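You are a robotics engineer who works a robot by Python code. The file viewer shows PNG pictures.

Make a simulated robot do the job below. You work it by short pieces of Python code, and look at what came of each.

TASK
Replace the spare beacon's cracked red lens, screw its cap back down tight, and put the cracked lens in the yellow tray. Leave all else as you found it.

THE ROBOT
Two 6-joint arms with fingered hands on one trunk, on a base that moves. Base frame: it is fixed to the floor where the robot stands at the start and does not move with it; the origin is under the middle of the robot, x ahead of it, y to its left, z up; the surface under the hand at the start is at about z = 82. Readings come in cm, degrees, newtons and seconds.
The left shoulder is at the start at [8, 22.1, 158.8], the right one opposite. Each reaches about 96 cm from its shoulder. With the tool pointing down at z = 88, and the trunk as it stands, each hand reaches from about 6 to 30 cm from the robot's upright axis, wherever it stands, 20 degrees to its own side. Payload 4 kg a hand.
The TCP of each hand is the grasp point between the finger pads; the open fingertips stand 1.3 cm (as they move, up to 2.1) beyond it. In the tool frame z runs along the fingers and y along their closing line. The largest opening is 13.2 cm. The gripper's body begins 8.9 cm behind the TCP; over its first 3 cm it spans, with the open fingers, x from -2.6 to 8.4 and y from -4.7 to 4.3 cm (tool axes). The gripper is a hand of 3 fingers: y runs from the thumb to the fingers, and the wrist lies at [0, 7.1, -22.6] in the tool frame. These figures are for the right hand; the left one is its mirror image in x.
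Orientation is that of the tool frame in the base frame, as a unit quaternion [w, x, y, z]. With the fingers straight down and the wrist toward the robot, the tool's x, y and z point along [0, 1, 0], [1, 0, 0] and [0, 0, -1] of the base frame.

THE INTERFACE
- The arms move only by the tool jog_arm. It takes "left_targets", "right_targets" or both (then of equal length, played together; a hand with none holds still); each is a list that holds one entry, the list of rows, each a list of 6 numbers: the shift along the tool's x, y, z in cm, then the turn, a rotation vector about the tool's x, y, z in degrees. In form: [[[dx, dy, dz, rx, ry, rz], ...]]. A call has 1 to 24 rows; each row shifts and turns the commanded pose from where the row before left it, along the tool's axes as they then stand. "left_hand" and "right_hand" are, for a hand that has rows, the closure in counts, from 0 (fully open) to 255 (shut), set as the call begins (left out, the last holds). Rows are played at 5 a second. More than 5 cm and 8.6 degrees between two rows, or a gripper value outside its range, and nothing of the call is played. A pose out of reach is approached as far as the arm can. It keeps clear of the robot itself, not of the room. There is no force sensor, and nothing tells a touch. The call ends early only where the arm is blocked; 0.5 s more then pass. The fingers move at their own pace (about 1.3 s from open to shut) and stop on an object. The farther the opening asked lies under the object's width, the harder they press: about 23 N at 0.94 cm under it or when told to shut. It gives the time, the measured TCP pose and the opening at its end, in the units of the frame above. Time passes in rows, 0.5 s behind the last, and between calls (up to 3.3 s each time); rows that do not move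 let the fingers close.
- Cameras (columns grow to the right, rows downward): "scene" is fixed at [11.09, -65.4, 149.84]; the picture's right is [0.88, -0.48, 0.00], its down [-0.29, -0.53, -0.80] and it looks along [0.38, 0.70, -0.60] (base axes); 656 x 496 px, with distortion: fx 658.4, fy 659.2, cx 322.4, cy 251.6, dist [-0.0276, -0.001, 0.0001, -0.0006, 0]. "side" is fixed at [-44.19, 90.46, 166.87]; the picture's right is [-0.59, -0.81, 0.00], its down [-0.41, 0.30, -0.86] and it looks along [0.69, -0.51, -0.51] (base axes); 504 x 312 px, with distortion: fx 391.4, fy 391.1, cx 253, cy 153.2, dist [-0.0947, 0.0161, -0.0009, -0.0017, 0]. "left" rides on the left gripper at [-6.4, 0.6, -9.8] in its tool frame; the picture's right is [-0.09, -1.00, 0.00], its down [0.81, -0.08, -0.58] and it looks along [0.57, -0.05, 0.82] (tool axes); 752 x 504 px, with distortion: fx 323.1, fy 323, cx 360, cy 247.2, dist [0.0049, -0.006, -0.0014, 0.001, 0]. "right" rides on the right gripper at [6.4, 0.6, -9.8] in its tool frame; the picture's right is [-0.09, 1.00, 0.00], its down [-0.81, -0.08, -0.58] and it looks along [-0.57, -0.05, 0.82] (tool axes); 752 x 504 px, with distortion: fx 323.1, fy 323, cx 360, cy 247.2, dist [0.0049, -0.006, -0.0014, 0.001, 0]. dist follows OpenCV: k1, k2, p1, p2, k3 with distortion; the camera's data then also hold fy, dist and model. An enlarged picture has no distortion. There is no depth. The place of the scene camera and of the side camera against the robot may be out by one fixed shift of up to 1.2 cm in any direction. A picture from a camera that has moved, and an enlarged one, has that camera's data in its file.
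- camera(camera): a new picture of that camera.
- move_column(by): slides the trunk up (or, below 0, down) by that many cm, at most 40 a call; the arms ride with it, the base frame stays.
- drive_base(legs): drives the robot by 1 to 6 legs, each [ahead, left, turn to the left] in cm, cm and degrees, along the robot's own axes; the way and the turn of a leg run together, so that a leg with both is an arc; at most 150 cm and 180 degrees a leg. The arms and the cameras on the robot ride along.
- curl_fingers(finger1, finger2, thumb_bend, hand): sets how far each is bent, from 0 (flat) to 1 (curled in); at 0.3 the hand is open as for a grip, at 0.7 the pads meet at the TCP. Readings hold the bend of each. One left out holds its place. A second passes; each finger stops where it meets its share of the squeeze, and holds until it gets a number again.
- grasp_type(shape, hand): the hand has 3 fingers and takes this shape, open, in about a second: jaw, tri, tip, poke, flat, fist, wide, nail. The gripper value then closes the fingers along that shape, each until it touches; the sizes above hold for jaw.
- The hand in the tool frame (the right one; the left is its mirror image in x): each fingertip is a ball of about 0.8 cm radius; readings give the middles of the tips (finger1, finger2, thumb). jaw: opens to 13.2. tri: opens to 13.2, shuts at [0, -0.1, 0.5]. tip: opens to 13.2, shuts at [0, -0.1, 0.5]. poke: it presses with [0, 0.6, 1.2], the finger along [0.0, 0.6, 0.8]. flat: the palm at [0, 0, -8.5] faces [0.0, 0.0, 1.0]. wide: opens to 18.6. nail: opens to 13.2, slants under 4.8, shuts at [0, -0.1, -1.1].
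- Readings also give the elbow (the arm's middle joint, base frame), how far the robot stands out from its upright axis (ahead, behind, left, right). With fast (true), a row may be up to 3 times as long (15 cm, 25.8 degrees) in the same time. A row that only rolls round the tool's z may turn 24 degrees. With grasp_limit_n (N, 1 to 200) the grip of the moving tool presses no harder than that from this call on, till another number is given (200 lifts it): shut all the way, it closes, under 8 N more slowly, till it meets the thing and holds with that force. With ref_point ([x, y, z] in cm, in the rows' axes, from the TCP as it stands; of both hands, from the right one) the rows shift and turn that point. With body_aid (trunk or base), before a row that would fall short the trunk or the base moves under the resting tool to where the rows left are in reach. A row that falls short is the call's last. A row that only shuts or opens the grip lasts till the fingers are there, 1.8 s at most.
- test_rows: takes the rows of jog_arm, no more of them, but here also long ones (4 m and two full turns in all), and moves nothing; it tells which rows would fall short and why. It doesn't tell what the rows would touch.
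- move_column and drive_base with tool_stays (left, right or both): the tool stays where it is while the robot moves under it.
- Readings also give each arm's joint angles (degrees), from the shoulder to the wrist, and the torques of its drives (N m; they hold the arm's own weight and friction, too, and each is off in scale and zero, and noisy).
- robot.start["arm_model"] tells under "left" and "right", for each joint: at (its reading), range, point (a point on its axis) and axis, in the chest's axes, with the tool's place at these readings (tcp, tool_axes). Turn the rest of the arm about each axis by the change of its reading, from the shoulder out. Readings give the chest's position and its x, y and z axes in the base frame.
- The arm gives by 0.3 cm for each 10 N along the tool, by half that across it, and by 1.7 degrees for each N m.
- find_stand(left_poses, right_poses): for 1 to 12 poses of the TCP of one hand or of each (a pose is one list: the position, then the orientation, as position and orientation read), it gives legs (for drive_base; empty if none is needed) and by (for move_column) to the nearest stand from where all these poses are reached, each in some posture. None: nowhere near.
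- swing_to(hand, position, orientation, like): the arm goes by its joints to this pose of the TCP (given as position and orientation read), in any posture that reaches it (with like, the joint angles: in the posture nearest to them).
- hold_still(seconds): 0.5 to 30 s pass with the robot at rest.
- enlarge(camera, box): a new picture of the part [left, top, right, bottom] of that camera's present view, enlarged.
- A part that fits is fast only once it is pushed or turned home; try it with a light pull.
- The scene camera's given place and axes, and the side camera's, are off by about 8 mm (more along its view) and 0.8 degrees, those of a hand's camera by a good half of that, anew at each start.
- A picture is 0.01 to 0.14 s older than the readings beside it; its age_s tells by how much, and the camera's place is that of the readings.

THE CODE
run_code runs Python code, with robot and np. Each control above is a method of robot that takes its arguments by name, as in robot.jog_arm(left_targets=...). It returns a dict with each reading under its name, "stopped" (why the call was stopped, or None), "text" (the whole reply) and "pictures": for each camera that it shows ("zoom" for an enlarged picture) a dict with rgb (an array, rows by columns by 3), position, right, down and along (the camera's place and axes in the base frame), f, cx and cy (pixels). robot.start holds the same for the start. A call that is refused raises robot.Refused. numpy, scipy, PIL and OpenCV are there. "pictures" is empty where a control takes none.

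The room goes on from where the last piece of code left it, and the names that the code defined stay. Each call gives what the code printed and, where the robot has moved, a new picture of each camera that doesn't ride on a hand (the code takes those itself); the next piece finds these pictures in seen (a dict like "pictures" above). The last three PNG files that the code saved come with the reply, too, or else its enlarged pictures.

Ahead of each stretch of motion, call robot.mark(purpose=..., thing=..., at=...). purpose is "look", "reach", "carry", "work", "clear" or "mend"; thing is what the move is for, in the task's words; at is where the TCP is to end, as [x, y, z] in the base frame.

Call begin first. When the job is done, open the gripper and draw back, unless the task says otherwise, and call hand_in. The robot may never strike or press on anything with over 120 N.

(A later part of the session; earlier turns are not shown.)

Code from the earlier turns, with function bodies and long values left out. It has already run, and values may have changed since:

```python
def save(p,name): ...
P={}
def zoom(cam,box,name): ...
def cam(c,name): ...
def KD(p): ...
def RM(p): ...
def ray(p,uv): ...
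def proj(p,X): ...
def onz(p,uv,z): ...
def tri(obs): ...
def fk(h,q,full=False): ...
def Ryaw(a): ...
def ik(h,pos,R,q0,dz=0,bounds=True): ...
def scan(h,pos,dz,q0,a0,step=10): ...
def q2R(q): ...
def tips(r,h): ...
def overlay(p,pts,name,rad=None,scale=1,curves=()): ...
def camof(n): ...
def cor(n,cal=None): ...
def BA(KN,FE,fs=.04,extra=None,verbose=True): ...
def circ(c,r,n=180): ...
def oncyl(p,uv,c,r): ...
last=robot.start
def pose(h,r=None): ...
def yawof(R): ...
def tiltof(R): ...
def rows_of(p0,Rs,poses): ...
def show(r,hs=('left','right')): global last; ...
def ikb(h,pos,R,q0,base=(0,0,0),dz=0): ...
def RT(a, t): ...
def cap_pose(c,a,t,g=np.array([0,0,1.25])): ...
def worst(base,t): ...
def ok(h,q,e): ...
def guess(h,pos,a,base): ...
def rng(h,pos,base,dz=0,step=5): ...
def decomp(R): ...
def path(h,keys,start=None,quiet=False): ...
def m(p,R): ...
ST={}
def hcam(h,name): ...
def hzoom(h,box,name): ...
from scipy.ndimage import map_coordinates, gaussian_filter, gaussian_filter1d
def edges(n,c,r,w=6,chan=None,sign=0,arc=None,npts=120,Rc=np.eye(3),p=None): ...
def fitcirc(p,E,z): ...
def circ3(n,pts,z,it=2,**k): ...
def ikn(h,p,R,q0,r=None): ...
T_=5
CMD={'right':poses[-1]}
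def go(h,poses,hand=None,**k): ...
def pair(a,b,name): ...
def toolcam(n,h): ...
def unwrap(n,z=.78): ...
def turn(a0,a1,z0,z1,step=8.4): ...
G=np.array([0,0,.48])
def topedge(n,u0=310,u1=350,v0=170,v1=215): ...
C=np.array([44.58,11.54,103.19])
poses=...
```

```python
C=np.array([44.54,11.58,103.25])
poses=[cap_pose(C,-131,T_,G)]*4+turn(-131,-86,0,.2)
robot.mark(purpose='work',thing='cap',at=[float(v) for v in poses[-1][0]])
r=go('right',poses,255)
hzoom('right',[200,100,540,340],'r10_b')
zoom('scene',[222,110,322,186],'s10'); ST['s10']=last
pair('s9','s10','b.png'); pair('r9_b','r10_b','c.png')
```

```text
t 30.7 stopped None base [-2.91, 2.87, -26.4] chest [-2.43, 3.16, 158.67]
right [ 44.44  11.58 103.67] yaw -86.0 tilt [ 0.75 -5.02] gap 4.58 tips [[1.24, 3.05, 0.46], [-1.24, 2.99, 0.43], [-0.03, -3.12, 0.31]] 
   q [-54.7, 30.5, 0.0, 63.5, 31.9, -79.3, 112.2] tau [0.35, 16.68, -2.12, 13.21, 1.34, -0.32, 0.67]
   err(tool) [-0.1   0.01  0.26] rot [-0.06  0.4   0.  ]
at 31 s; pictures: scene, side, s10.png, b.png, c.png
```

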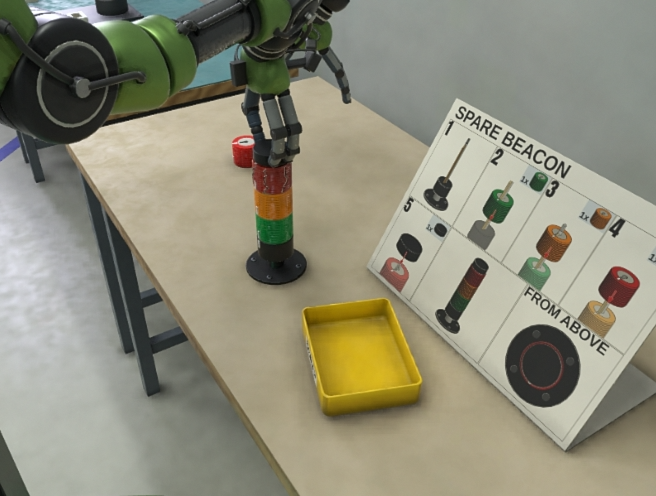

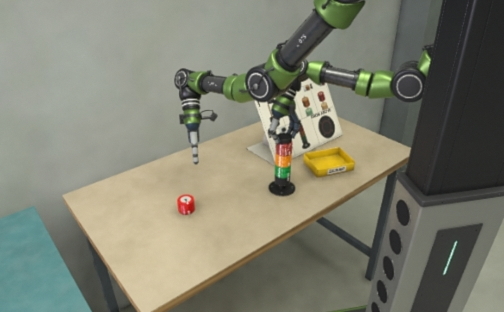

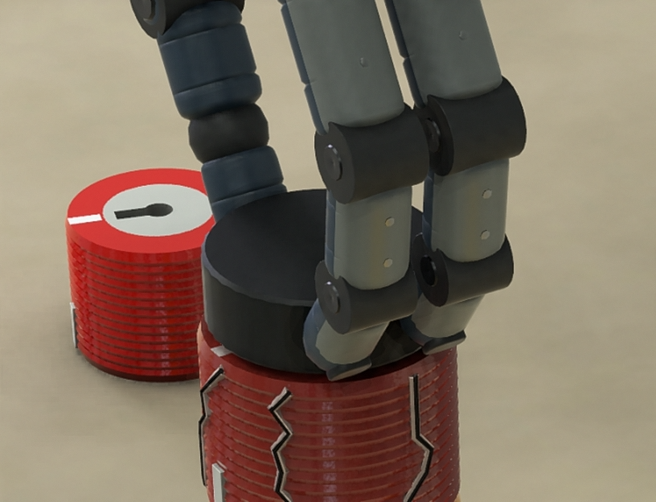

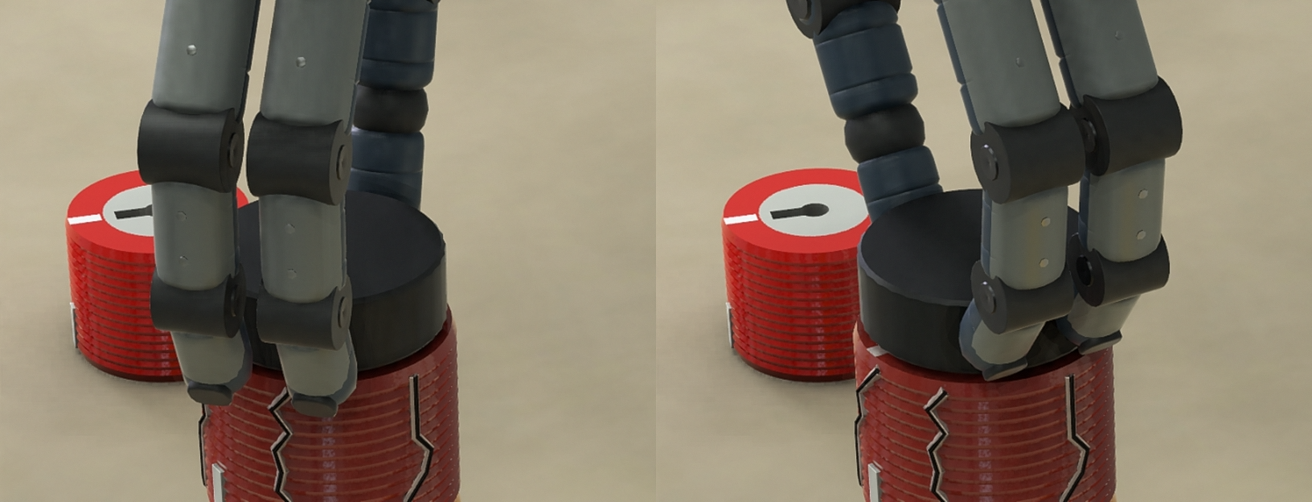

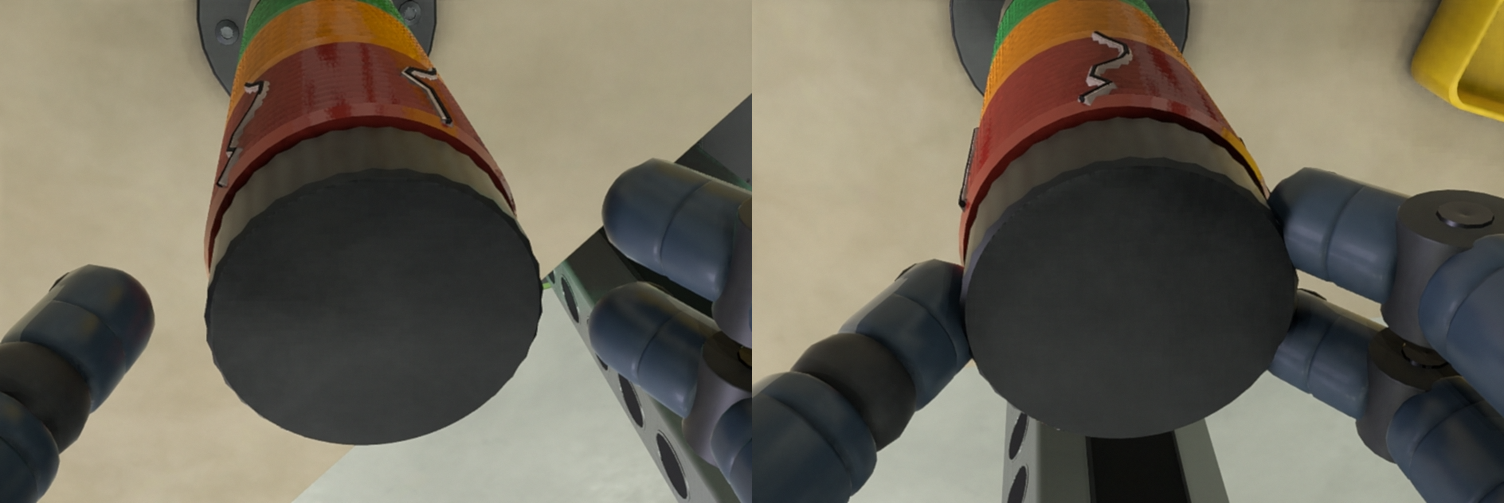

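```python
poses=turn(-86,2,.2,.23)
robot.mark(purpose='work',thing='cap',at=[float(v) for v in poses[-1][0]])
r=go('right',poses)
hzoom('right',[200,100,540,340],'r11_b')
zoom('scene',[222,110,322,186],'s11'); ST['s11']=last
print(topedge('s11'))
pair('s10','s11','b.png'); pair('r10_b','r11_b','c.png')
```

```text
t 33.3 stopped None base [-2.91, 2.87, -26.4] chest [-2.48, 3.08, 158.68]
right [ 44.51  11.6  103.64] yaw 2.1 tilt [4.77 0.49] gap 4.58 tips [[1.24, 3.05, 0.46], [-1.16, 2.98, 0.43], [-0.03, -3.12, 0.31]] 
   q [-56.7, 48.0, 0.0, 32.3, 17.1, -110.9, 29.7] tau [-1.49, 21.59, -1.8, 13.04, 1.59, 0.04, -0.19]
   err(tool) [ 0.02 -0.01  0.32] rot [ 0.21  0.33 -0.1 ]
187.2850557687806
at 33 s; pictures: scene, side, s11.png, b.png, c.png
```

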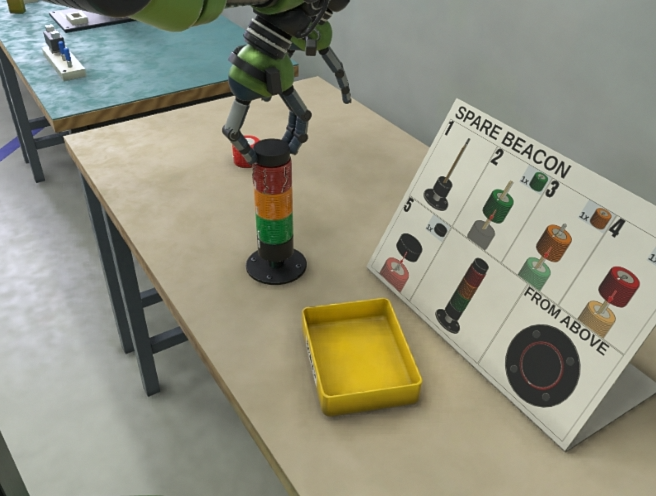

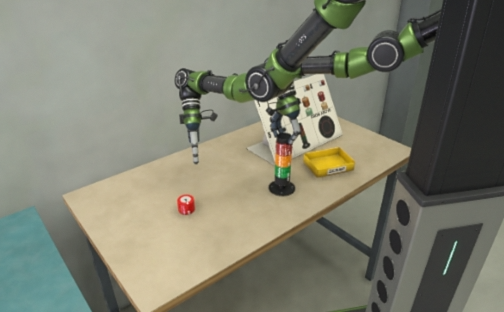

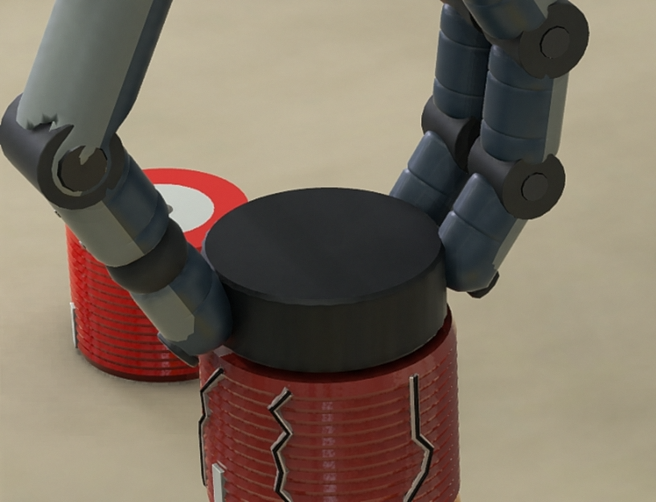

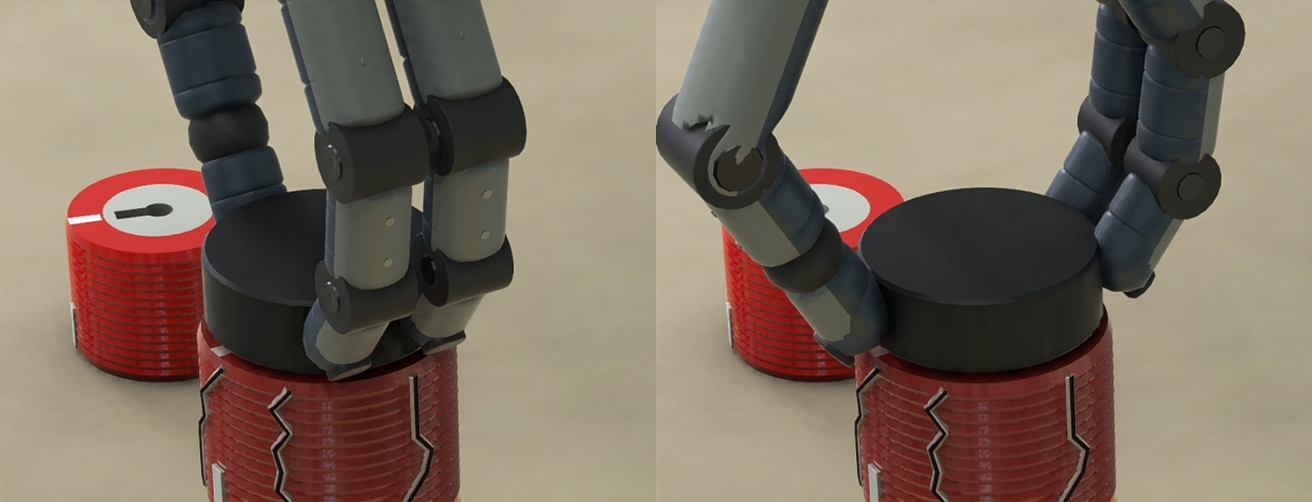

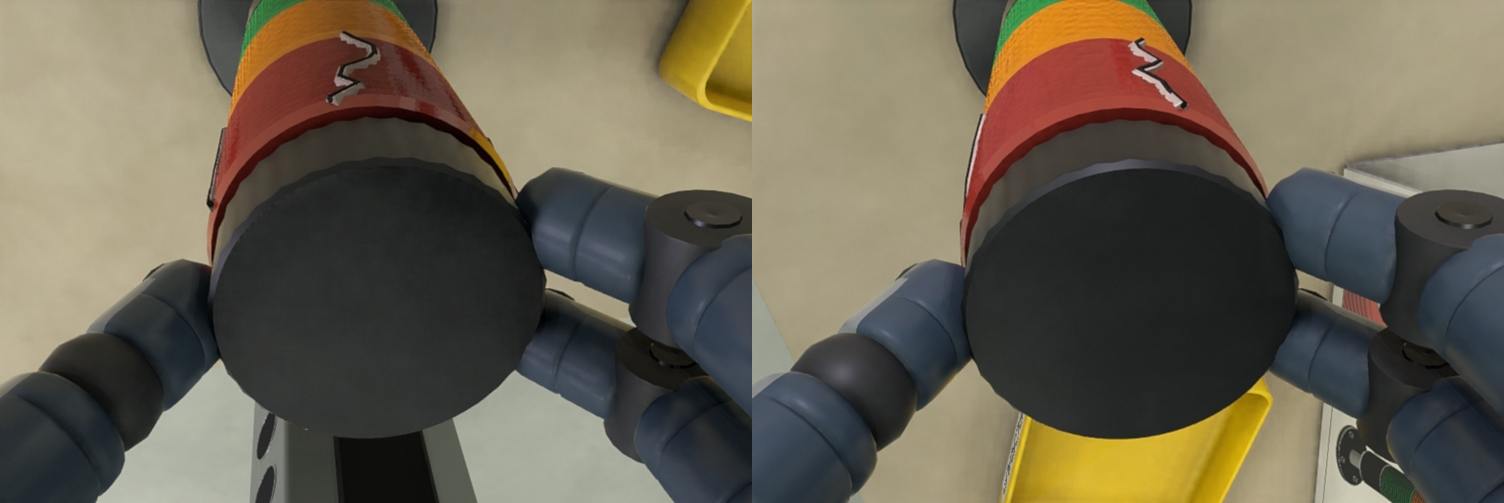

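```python
poses=turn(2,94,.23,.26)
robot.mark(purpose='work',thing='cap',at=[float(v) for v in poses[-1][0]])
r=go('right',poses)
hzoom('right',[200,100,540,340],'r12_b')
zoom('scene',[222,110,322,186],'s12'); ST['s12']=last
print(topedge('s12'))
pair('s11','s12','b.png'); pair('r11_b','r12_b','c.png')
```

```text
t 35.9 stopped None base [-2.91, 2.87, -26.4] chest [-2.49, 3.13, 158.69]
right [ 44.54  11.48 103.71] yaw 94.01 tilt [-0.52  4.91] gap 4.58 tips [[1.24, 3.05, 0.46], [-1.17, 2.86, 0.5], [-0.04, -3.24, 0.32]] 
   q [-63.1, 42.2, 0.0, 43.2, -29.9, -104.0, -59.9] tau [-1.53, 18.85, -1.84, 12.1, 0.02, -0.06, 0.02]
   err(tool) [ 0.01 -0.08  0.27] rot [ 0.06  0.17 -0.01]
186.08881037317698
at 36 s; pictures: scene, side, s12.png, b.png, c.png
```

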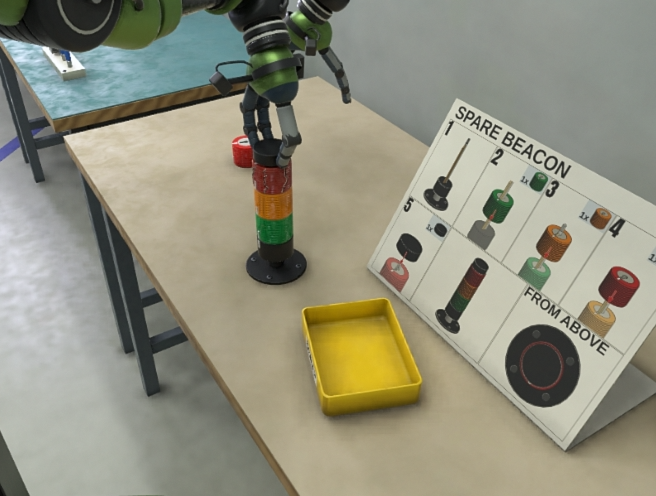

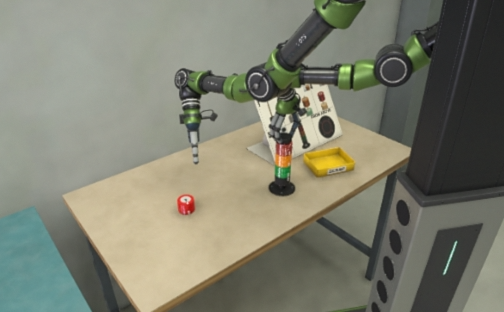

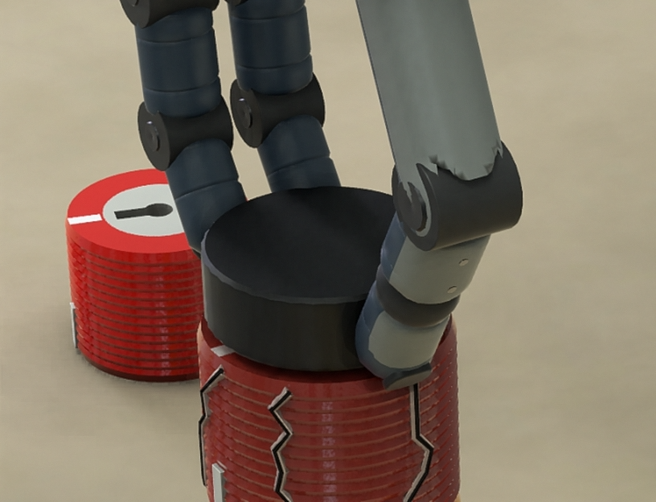

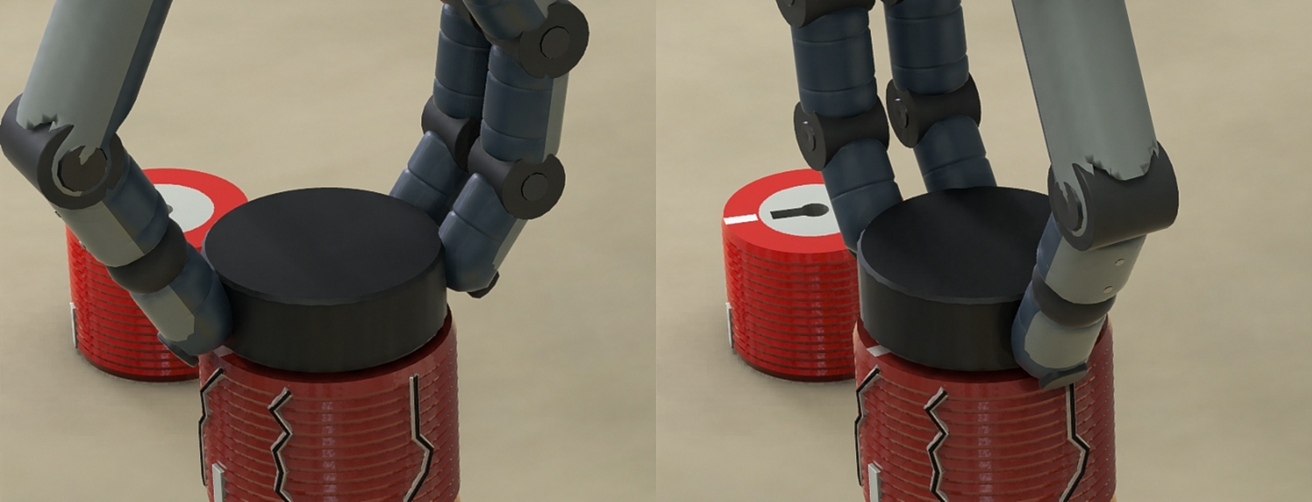

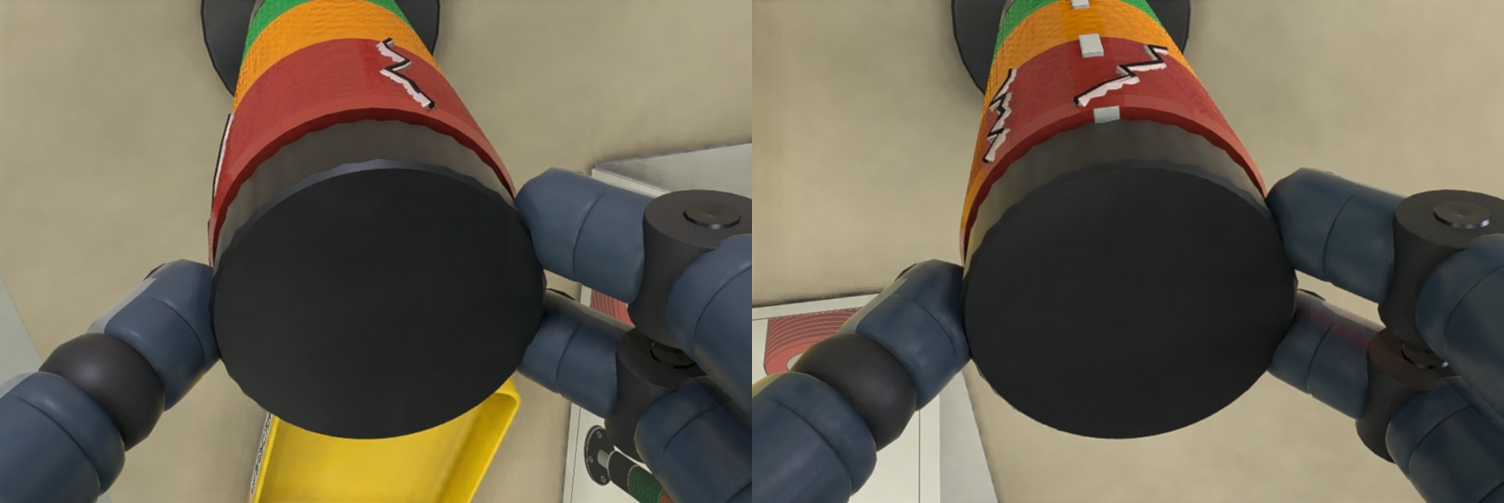

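```python
poses=turn(94,203,.26,.31)
robot.mark(purpose='work',thing='cap',at=[float(v) for v in poses[-1][0]])
r=go('right',poses)
hzoom('right',[200,100,540,340],'r13_b')
zoom('scene',[222,110,322,186],'s13'); ST['s13']=last
print(topedge('s13'))
pair('s8','s13','b.png'); pair('r12_b','r13_b','c.png')
```

```text
t 39.4 stopped None base [-2.91, 2.87, -26.4] chest [-2.54, 3.03, 158.62]
right [ 44.71  11.63 103.76] yaw -156.81 tilt [-4.53 -2.09] gap 4.54 tips [[1.24, 3.05, 0.46], [-1.17, 2.86, 0.5], [0.03, -3.16, 0.34]] 
   q [-59.9, 26.0, 0.0, 70.8, -6.8, -62.2, -168.4] tau [0.45, 17.49, -1.2, 14.91, 0.0, 0.42, 0.23]
   err(tool) [ 0.02 -0.16  0.27] rot [ 0.01  0.15 -0.19]
184.5382865586068
at 39 s; pictures: scene, side, s13.png, b.png, c.png
```

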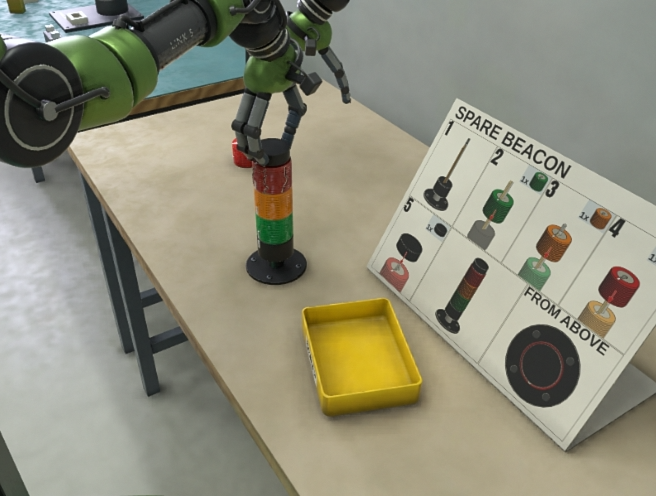

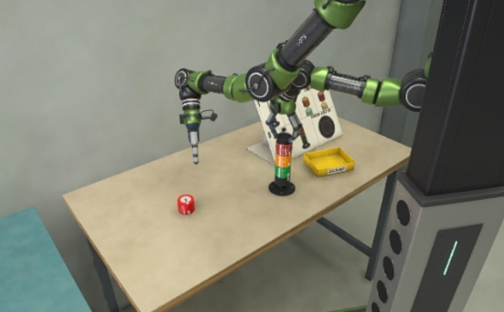

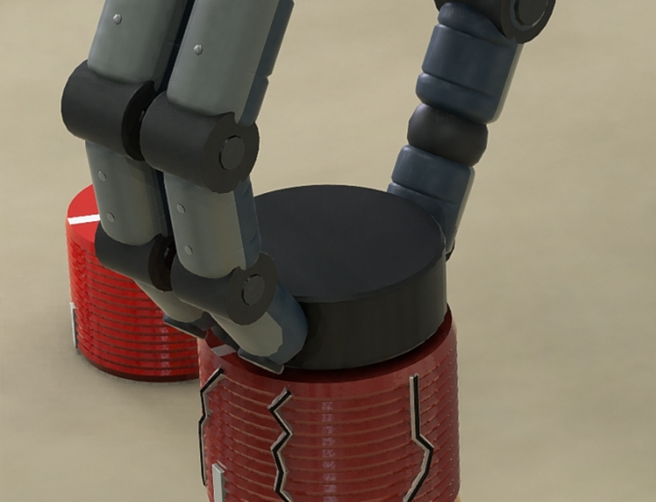

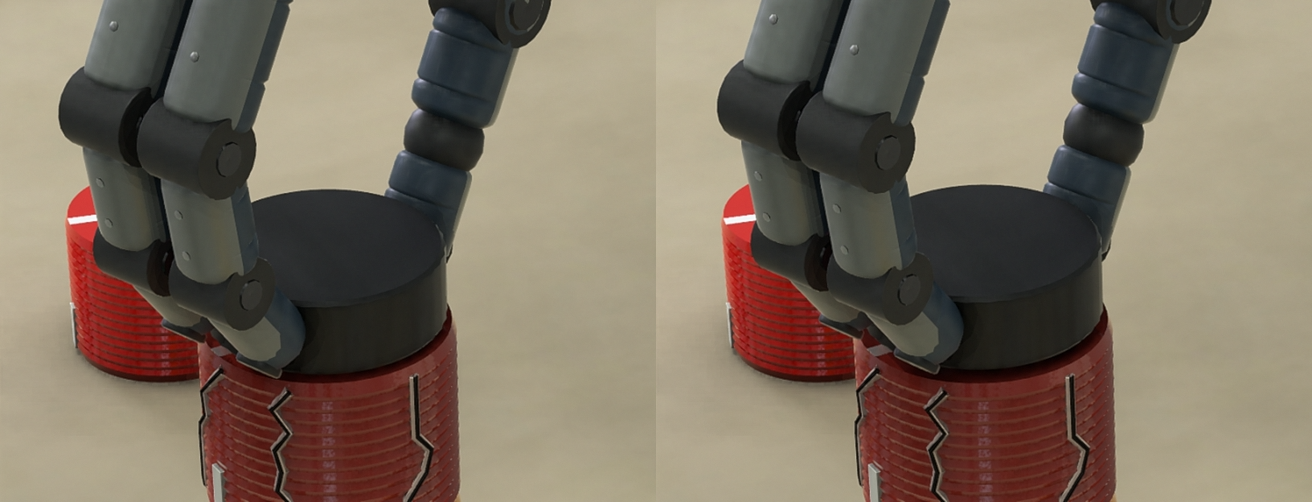

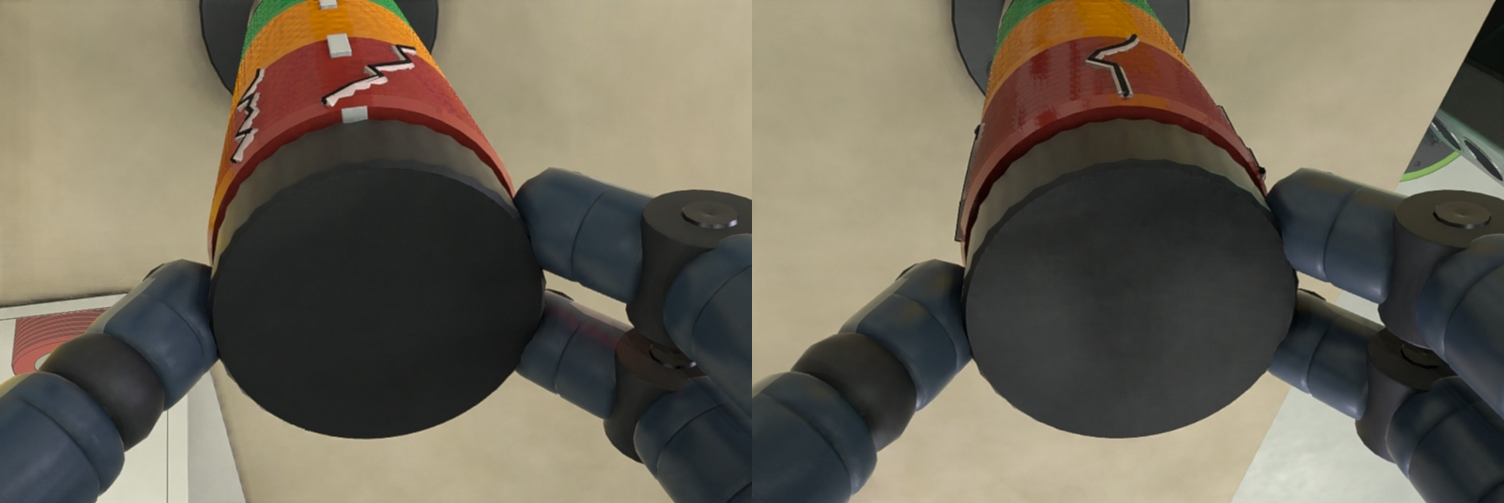

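```python
C=np.array([44.55,11.57,103.365])
def windback(a0=203,a1=-131):
    s=np.sign(a1-a0)
    return [cap_pose(C,a0,T_,G)]*2+[cap_pose(C,a,T_,G) for a in (a0+8*s,a0+23*s)]+turn(a0+23*s,a1-7*s,0,0,step=18)+[cap_pose(C,a1,T_,G)]
poses=windback()
robot.mark(purpose='reach',thing='cap',at=[float(v) for v in poses[-1][0]])
r=go('right',poses,110,fast=True)
poses=[cap_pose(C,-131,T_,G)]*3+turn(-131,-56,0,.21)
robot.mark(purpose='work',thing='cap',at=[float(v) for v in poses[-1][0]])
r=go('right',poses,255)
hzoom('right',[200,100,540,340],'r14_b')
zoom('scene',[222,110,322,186],'s14'); ST['s14']=last
print(topedge('s14',300,330,160,210))
pair('s13','s14','b.png'); pair('r13_b','r14_b','c.png')
```

```text
t 45.0 stopped None base [-2.91, 2.87, -26.4] chest [-2.57, 3.02, 158.62]
right [ 44.38  11.56 103.6 ] yaw -130.63 tilt [-3.45 -3.72] gap 7.49 tips [[1.23, 4.52, 0.45], [-1.18, 4.44, 0.46], [-0.01, -4.52, 0.43]] 
   q [-57.5, 26.1, 0.0, 70.4, 11.8, -63.4, 159.5] tau [0.62, 15.04, -1.82, 13.27, 0.39, 0.5, 0.18]
   err(tool) [-0.12  0.14  0.26] rot [-0.08 -0.16 -0.36]
t 48.9 stopped None base [-2.91, 2.87, -26.4] chest [-2.53, 2.98, 158.61]
right [ 44.41  11.51 103.59] yaw -55.88 tilt [ 2.72 -4.19] gap 4.57 tips [[1.19, 3.05, 0.54], [-1.25, 2.83, 0.52], [-0.01, -3.26, 0.31]] 
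   q [-54.1, 36.4, 0.0, 53.4, 34.8, -93.4, 84.5] tau [0.26, 21.41, -1.7, 14.95, 1.57, 0.61, -0.18]
   err(tool) [-0.15 -0.03  0.46] rot [-0.01 -0.09 -0.12]
183.69858094900906
at 49 s; pictures: scene, side, s14.png, b.png, c.png
```

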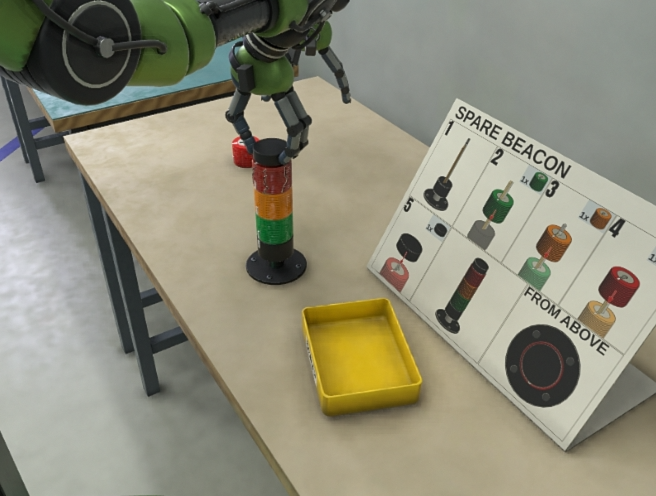

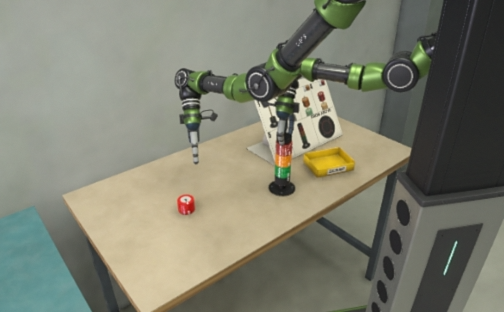

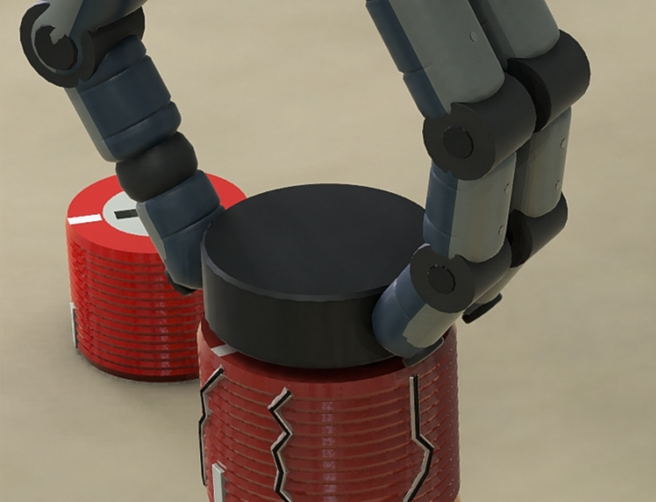

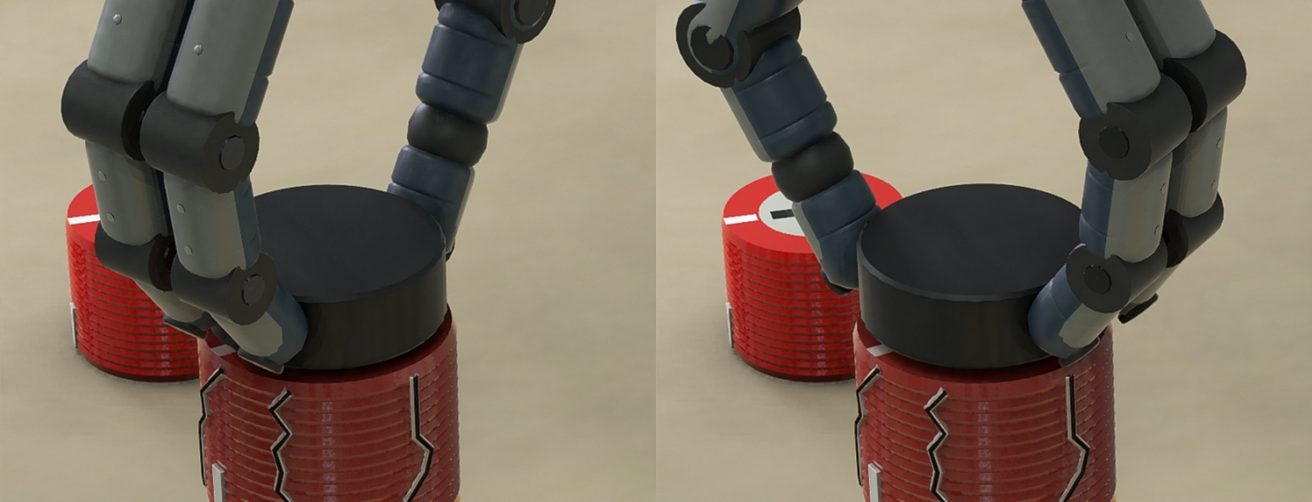

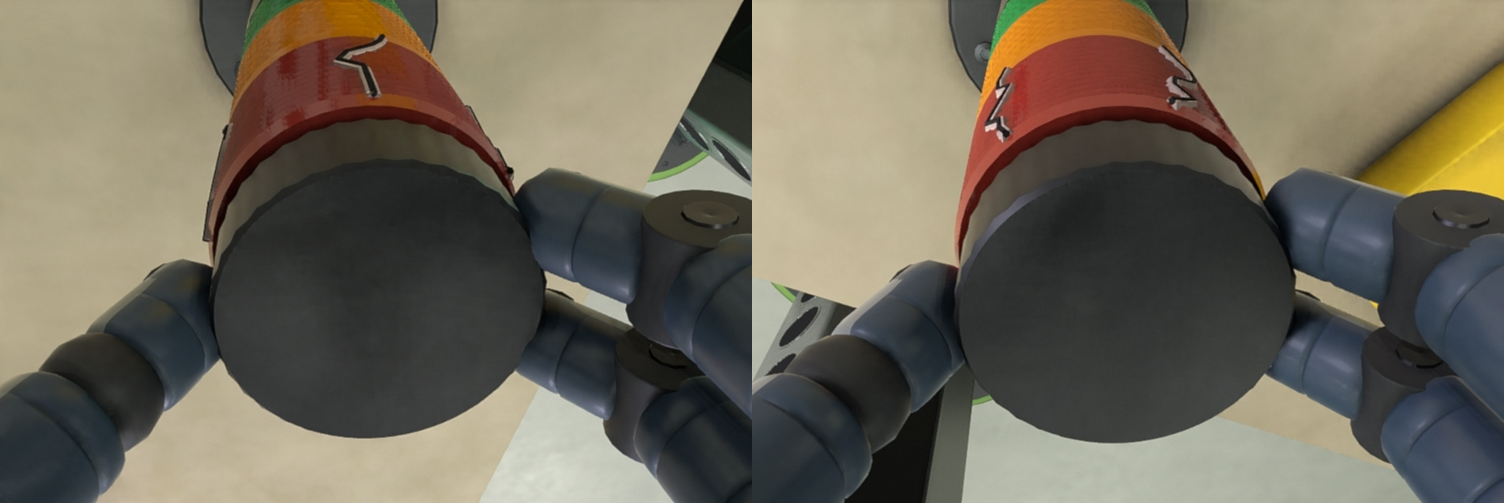

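```python
def stroke(a0,stops,z0,tot0,tag):
    a=a0; z=z0
    for k,b in enumerate(stops):
        z1=z+(b-a)*.125/360+.01
        poses=turn(a,b,z,z1); robot.mark(purpose='work',thing='cap',at=[float(v) for v in poses[-1][0]])
        r=go('right',poses); a,z=b,z1
        n=f's{tag}_{k}'; zoom('scene',[222,110,322,186],n); ST[n]=last; hzoom('right',[200,100,540,340],f'r{tag}_{k}')
        e=topedge(n,310,350,160,210); pr=184.54-(tot0+b-a0-668)*.01385; print('total',tot0+b-a0,'edge',round(e,2),'pitch line',round(pr,2))
        if r['stopped'] or abs(e-pr)>1.2: break
    return a,z,n
a,z,n=stroke(-56,[28,112,203],.21,743,15)
pair('s14',n,'b.png'); pair('r14_b','r'+n[1:],'c.png')
```

```text
t 51.3 stopped None base [-2.91, 2.87, -26.4] chest [-2.35, 3.17, 158.81]
right [ 44.45  11.4  103.65] yaw 27.92 tilt [4.36 2.59] gap 4.56 tips [[1.19, 3.05, 0.54], [-1.25, 2.83, 0.52], [-0.01, -3.26, 0.31]] 
   q [-58.6, 51.0, 0.0, 26.4, 2.7, -111.9, 4.4] tau [-1.83, 20.23, -1.19, 10.54, 1.32, -0.23, -0.18]
   err(tool) [-0.11 -0.16  0.43] rot [-0.07  0.24  0.08]
total 827 edge 182.12 pitch line 182.34
t 53.7 stopped None base [-2.91, 2.87, -26.4] chest [-2.39, 3.2, 158.75]
right [ 44.59  11.54 103.68] yaw 112.02 tilt [-2.2  4.7] gap 4.56 tips [[1.19, 3.05, 0.54], [-1.25, 2.83, 0.52], [-0.01, -3.26, 0.31]] 
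   q [-63.7, 38.3, 0.0, 50.2, -33.8, -97.4, -76.6] tau [-0.15, 17.4, -1.58, 12.12, 0.0, -0.51, -0.22]
   err(tool) [-0.03 -0.04  0.45] rot [-0.19  0.28 -0.02]
total 911 edge 181.07 pitch line 181.17
t 56.3 stopped None base [-2.91, 2.87, -26.4] chest [-2.51, 3.11, 158.7]
right [ 44.46  11.61 103.73] yaw -156.72 tilt [-4.21 -2.03] gap 4.47 tips [[1.2, 2.87, 0.42], [-1.25, 2.83, 0.52], [-0.09, -3.33, 0.4]] 
   q [-60.0, 25.6, 0.0, 71.5, -6.9, -62.1, -168.5] tau [2.21, 15.96, -1.24, 14.72, -0.63, 0.47, -0.08]
   err(tool) [-0.07  0.07  0.45] rot [ 0.32  0.22 -0.28]
total 1002 edge 179.85 pitch line 179.91
at 56 s; pictures: scene, side, r15_2.png, b.png, c.png
```

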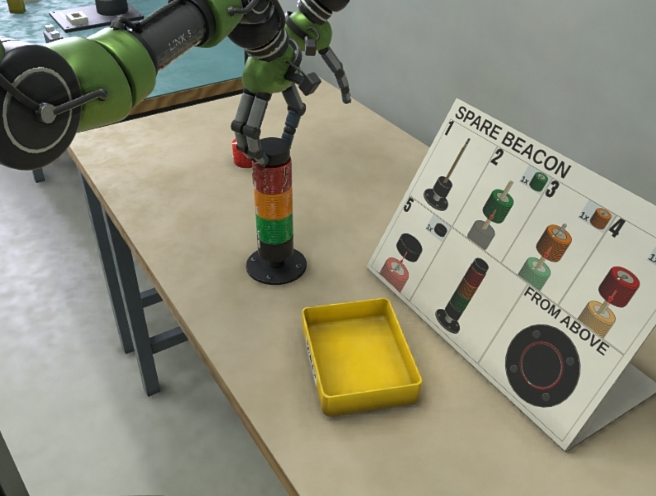

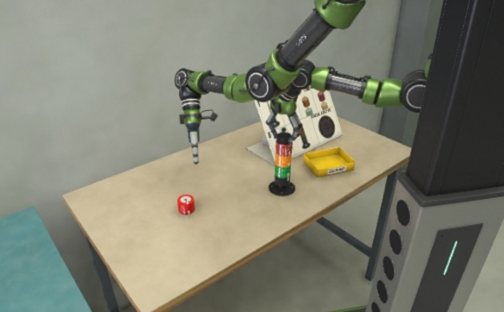

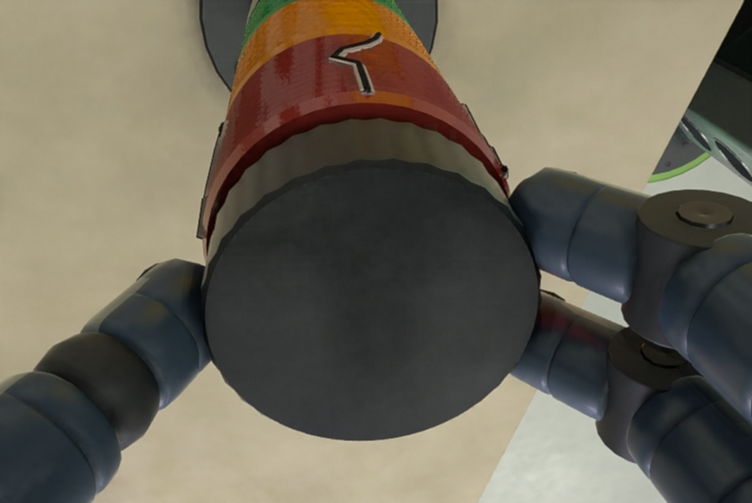

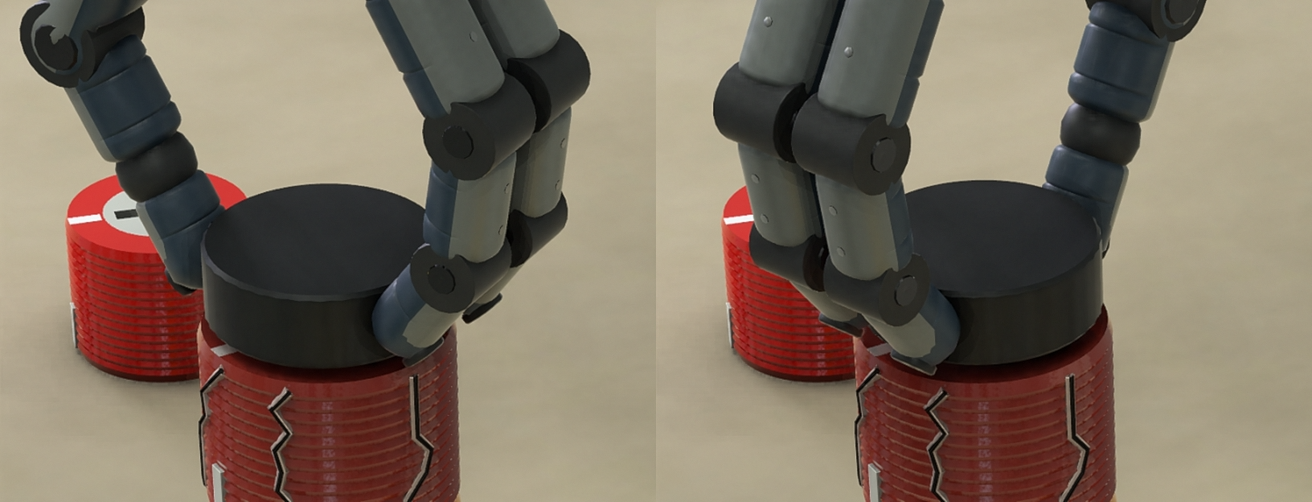

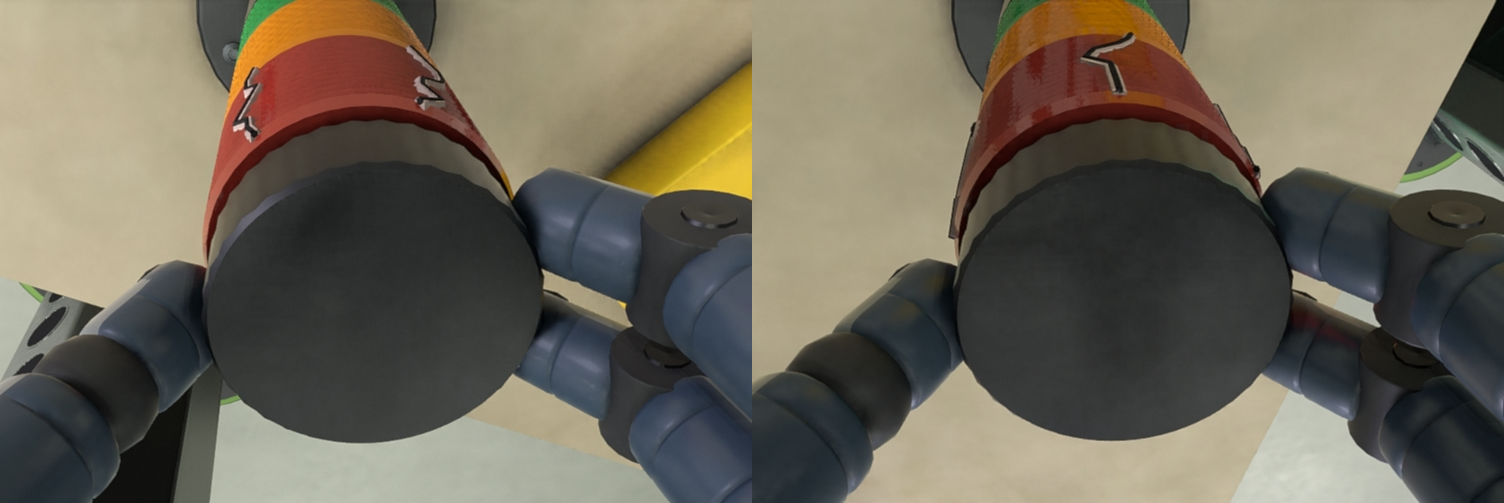

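```python
C=np.array([44.62,11.6,103.62])
poses=windback()
robot.mark(purpose='reach',thing='cap',at=[float(v) for v in poses[-1][0]])
r=go('right',poses,110,fast=True)
poses=[cap_pose(C,-131,T_,G)]*3+turn(-131,-35,0,.21)
robot.mark(purpose='work',thing='cap',at=[float(v) for v in poses[-1][0]])
r=go('right',poses,255)
hzoom('right',[200,100,540,340],'r16_b')
zoom('scene',[222,110,322,186],'s16'); ST['s16']=last
print(topedge('s16',310,350,150,210),184.54-(1098-668)*.01385)
pair('s15_2','s16','b.png'); pair('r15_2','r16_b','c.png')
```

```text
t 61.2 stopped None base [-2.91, 2.87, -26.4] chest [-2.55, 3.08, 158.71]
right [ 44.44  11.66 103.64] yaw -130.76 tilt [-2.8 -3.6] gap 7.49 tips [[1.19, 4.65, 0.45], [-1.22, 4.57, 0.57], [0.0, -4.77, 0.41]] 
   q [-57.5, 25.9, 0.0, 70.7, 11.6, -62.9, 159.4] tau [0.49, 15.62, -1.68, 12.18, 0.37, 0.43, 0.2]
   err(tool) [-0.18  0.08  0.47] rot [ 0.44  0.25 -0.24]
t 65.7 stopped None base [-2.91, 2.87, -26.4] chest [-2.48, 3.11, 158.76]
right [ 44.37  11.75 103.57] yaw -34.77 tilt [ 4.15 -2.74] gap 4.5 tips [[1.24, 3.2, 0.43], [-1.22, 3.06, 0.48], [-0.03, -3.11, 0.45]] 
   q [-54.7, 40.2, 0.0, 46.8, 31.6, -102.2, 65.5] tau [0.4, 21.61, -2.23, 14.8, 0.86, 0.15, 0.0]
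   err(tool) [-0.02 -0.31  0.71] rot [ 0.02  0.13 -0.23]
178.4903493023837 178.5845
at 66 s; pictures: scene, side, s16.png, b.png, c.png
```

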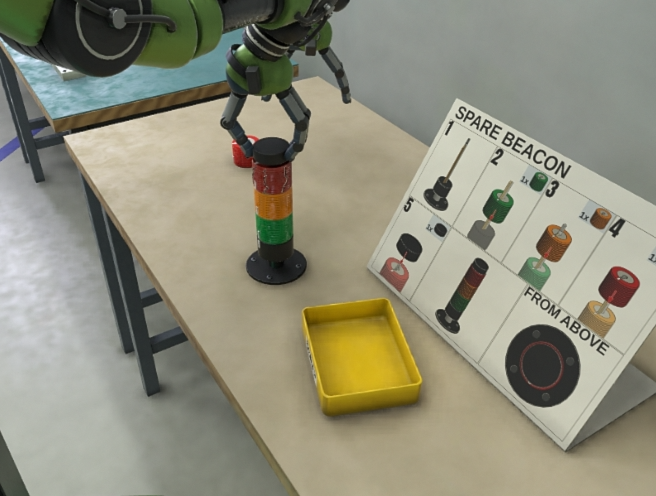

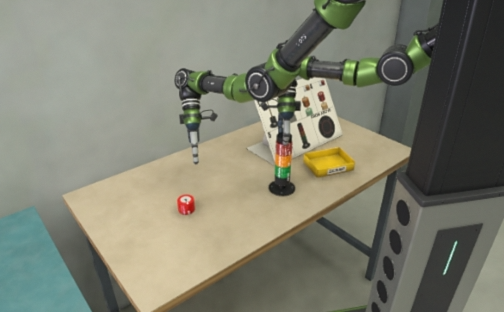

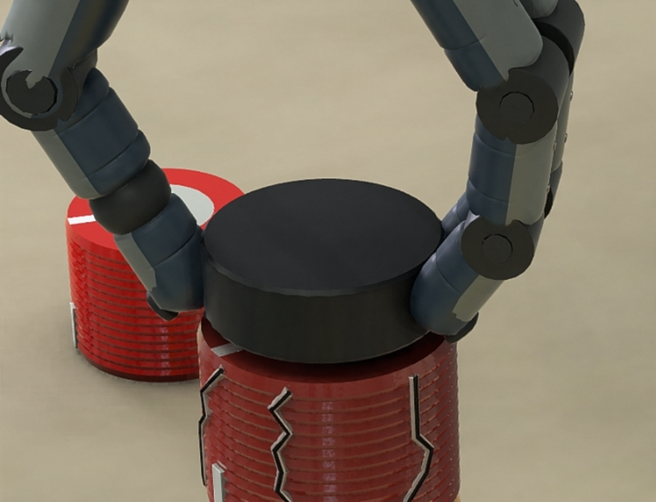

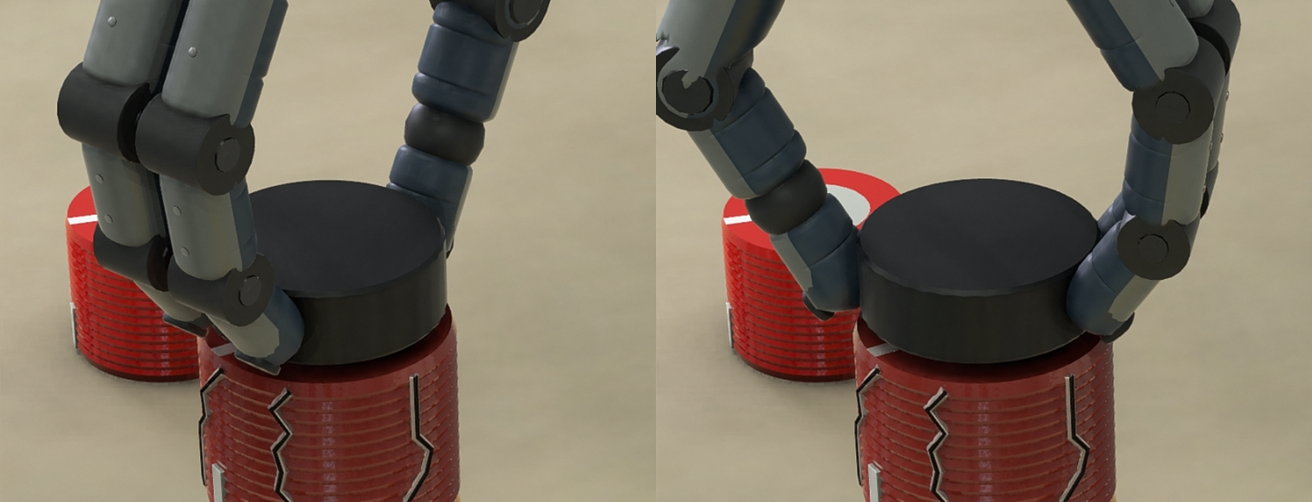

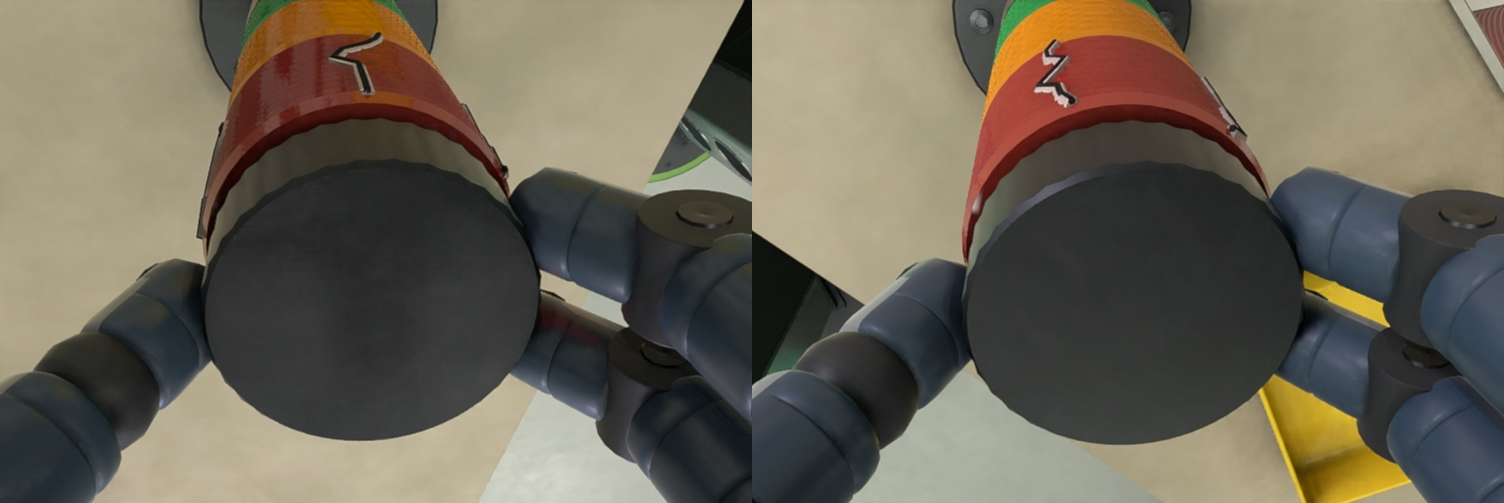

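```python
a,z,n=stroke(-35,[84,203],.21,1098,17)
pair('s16',n,'b.png'); pair('r16_b','r'+n[1:],'c.png')
```

```text
t 69.1 stopped None base [-2.91, 2.87, -26.4] chest [-2.51, 3.15, 158.77]
right [ 44.66  11.42 103.71] yaw 84.04 tilt [0.59 4.67] gap 4.5 tips [[1.24, 3.2, 0.43], [-1.22, 3.06, 0.48], [-0.03, -3.11, 0.45]] 
   q [-62.6, 44.2, 0.0, 39.4, -26.7, -107.0, -50.4] tau [0.6, 20.84, -1.8, 15.08, -0.62, 0.03, 0.28]
   err(tool) [-0.06 -0.19  0.64] rot [ 0.29 -0.1  -0.04]
total 1217 edge 176.37 pitch line 176.94
t 72.5 stopped None base [-2.91, 2.87, -26.3] chest [-2.48, 3.19, 158.63]
right [ 44.63  11.7  103.78] yaw -156.92 tilt [-4.02 -2.14] gap 4.5 tips [[1.24, 3.2, 0.43], [-1.22, 3.06, 0.48], [-0.03, -3.11, 0.45]] 
   q [-60.0, 25.8, 0.0, 71.1, -7.2, -62.1, -168.3] tau [3.72, 18.03, -1.39, 16.39, -1.64, 0.78, -0.29]
   err(tool) [-0.09 -0.06  0.63] rot [ 0.45  0.4  -0.08]
total 1336 edge 175.12 pitch line 175.29
at 72 s; pictures: scene, side, r17_1.png, b.png, c.png
```

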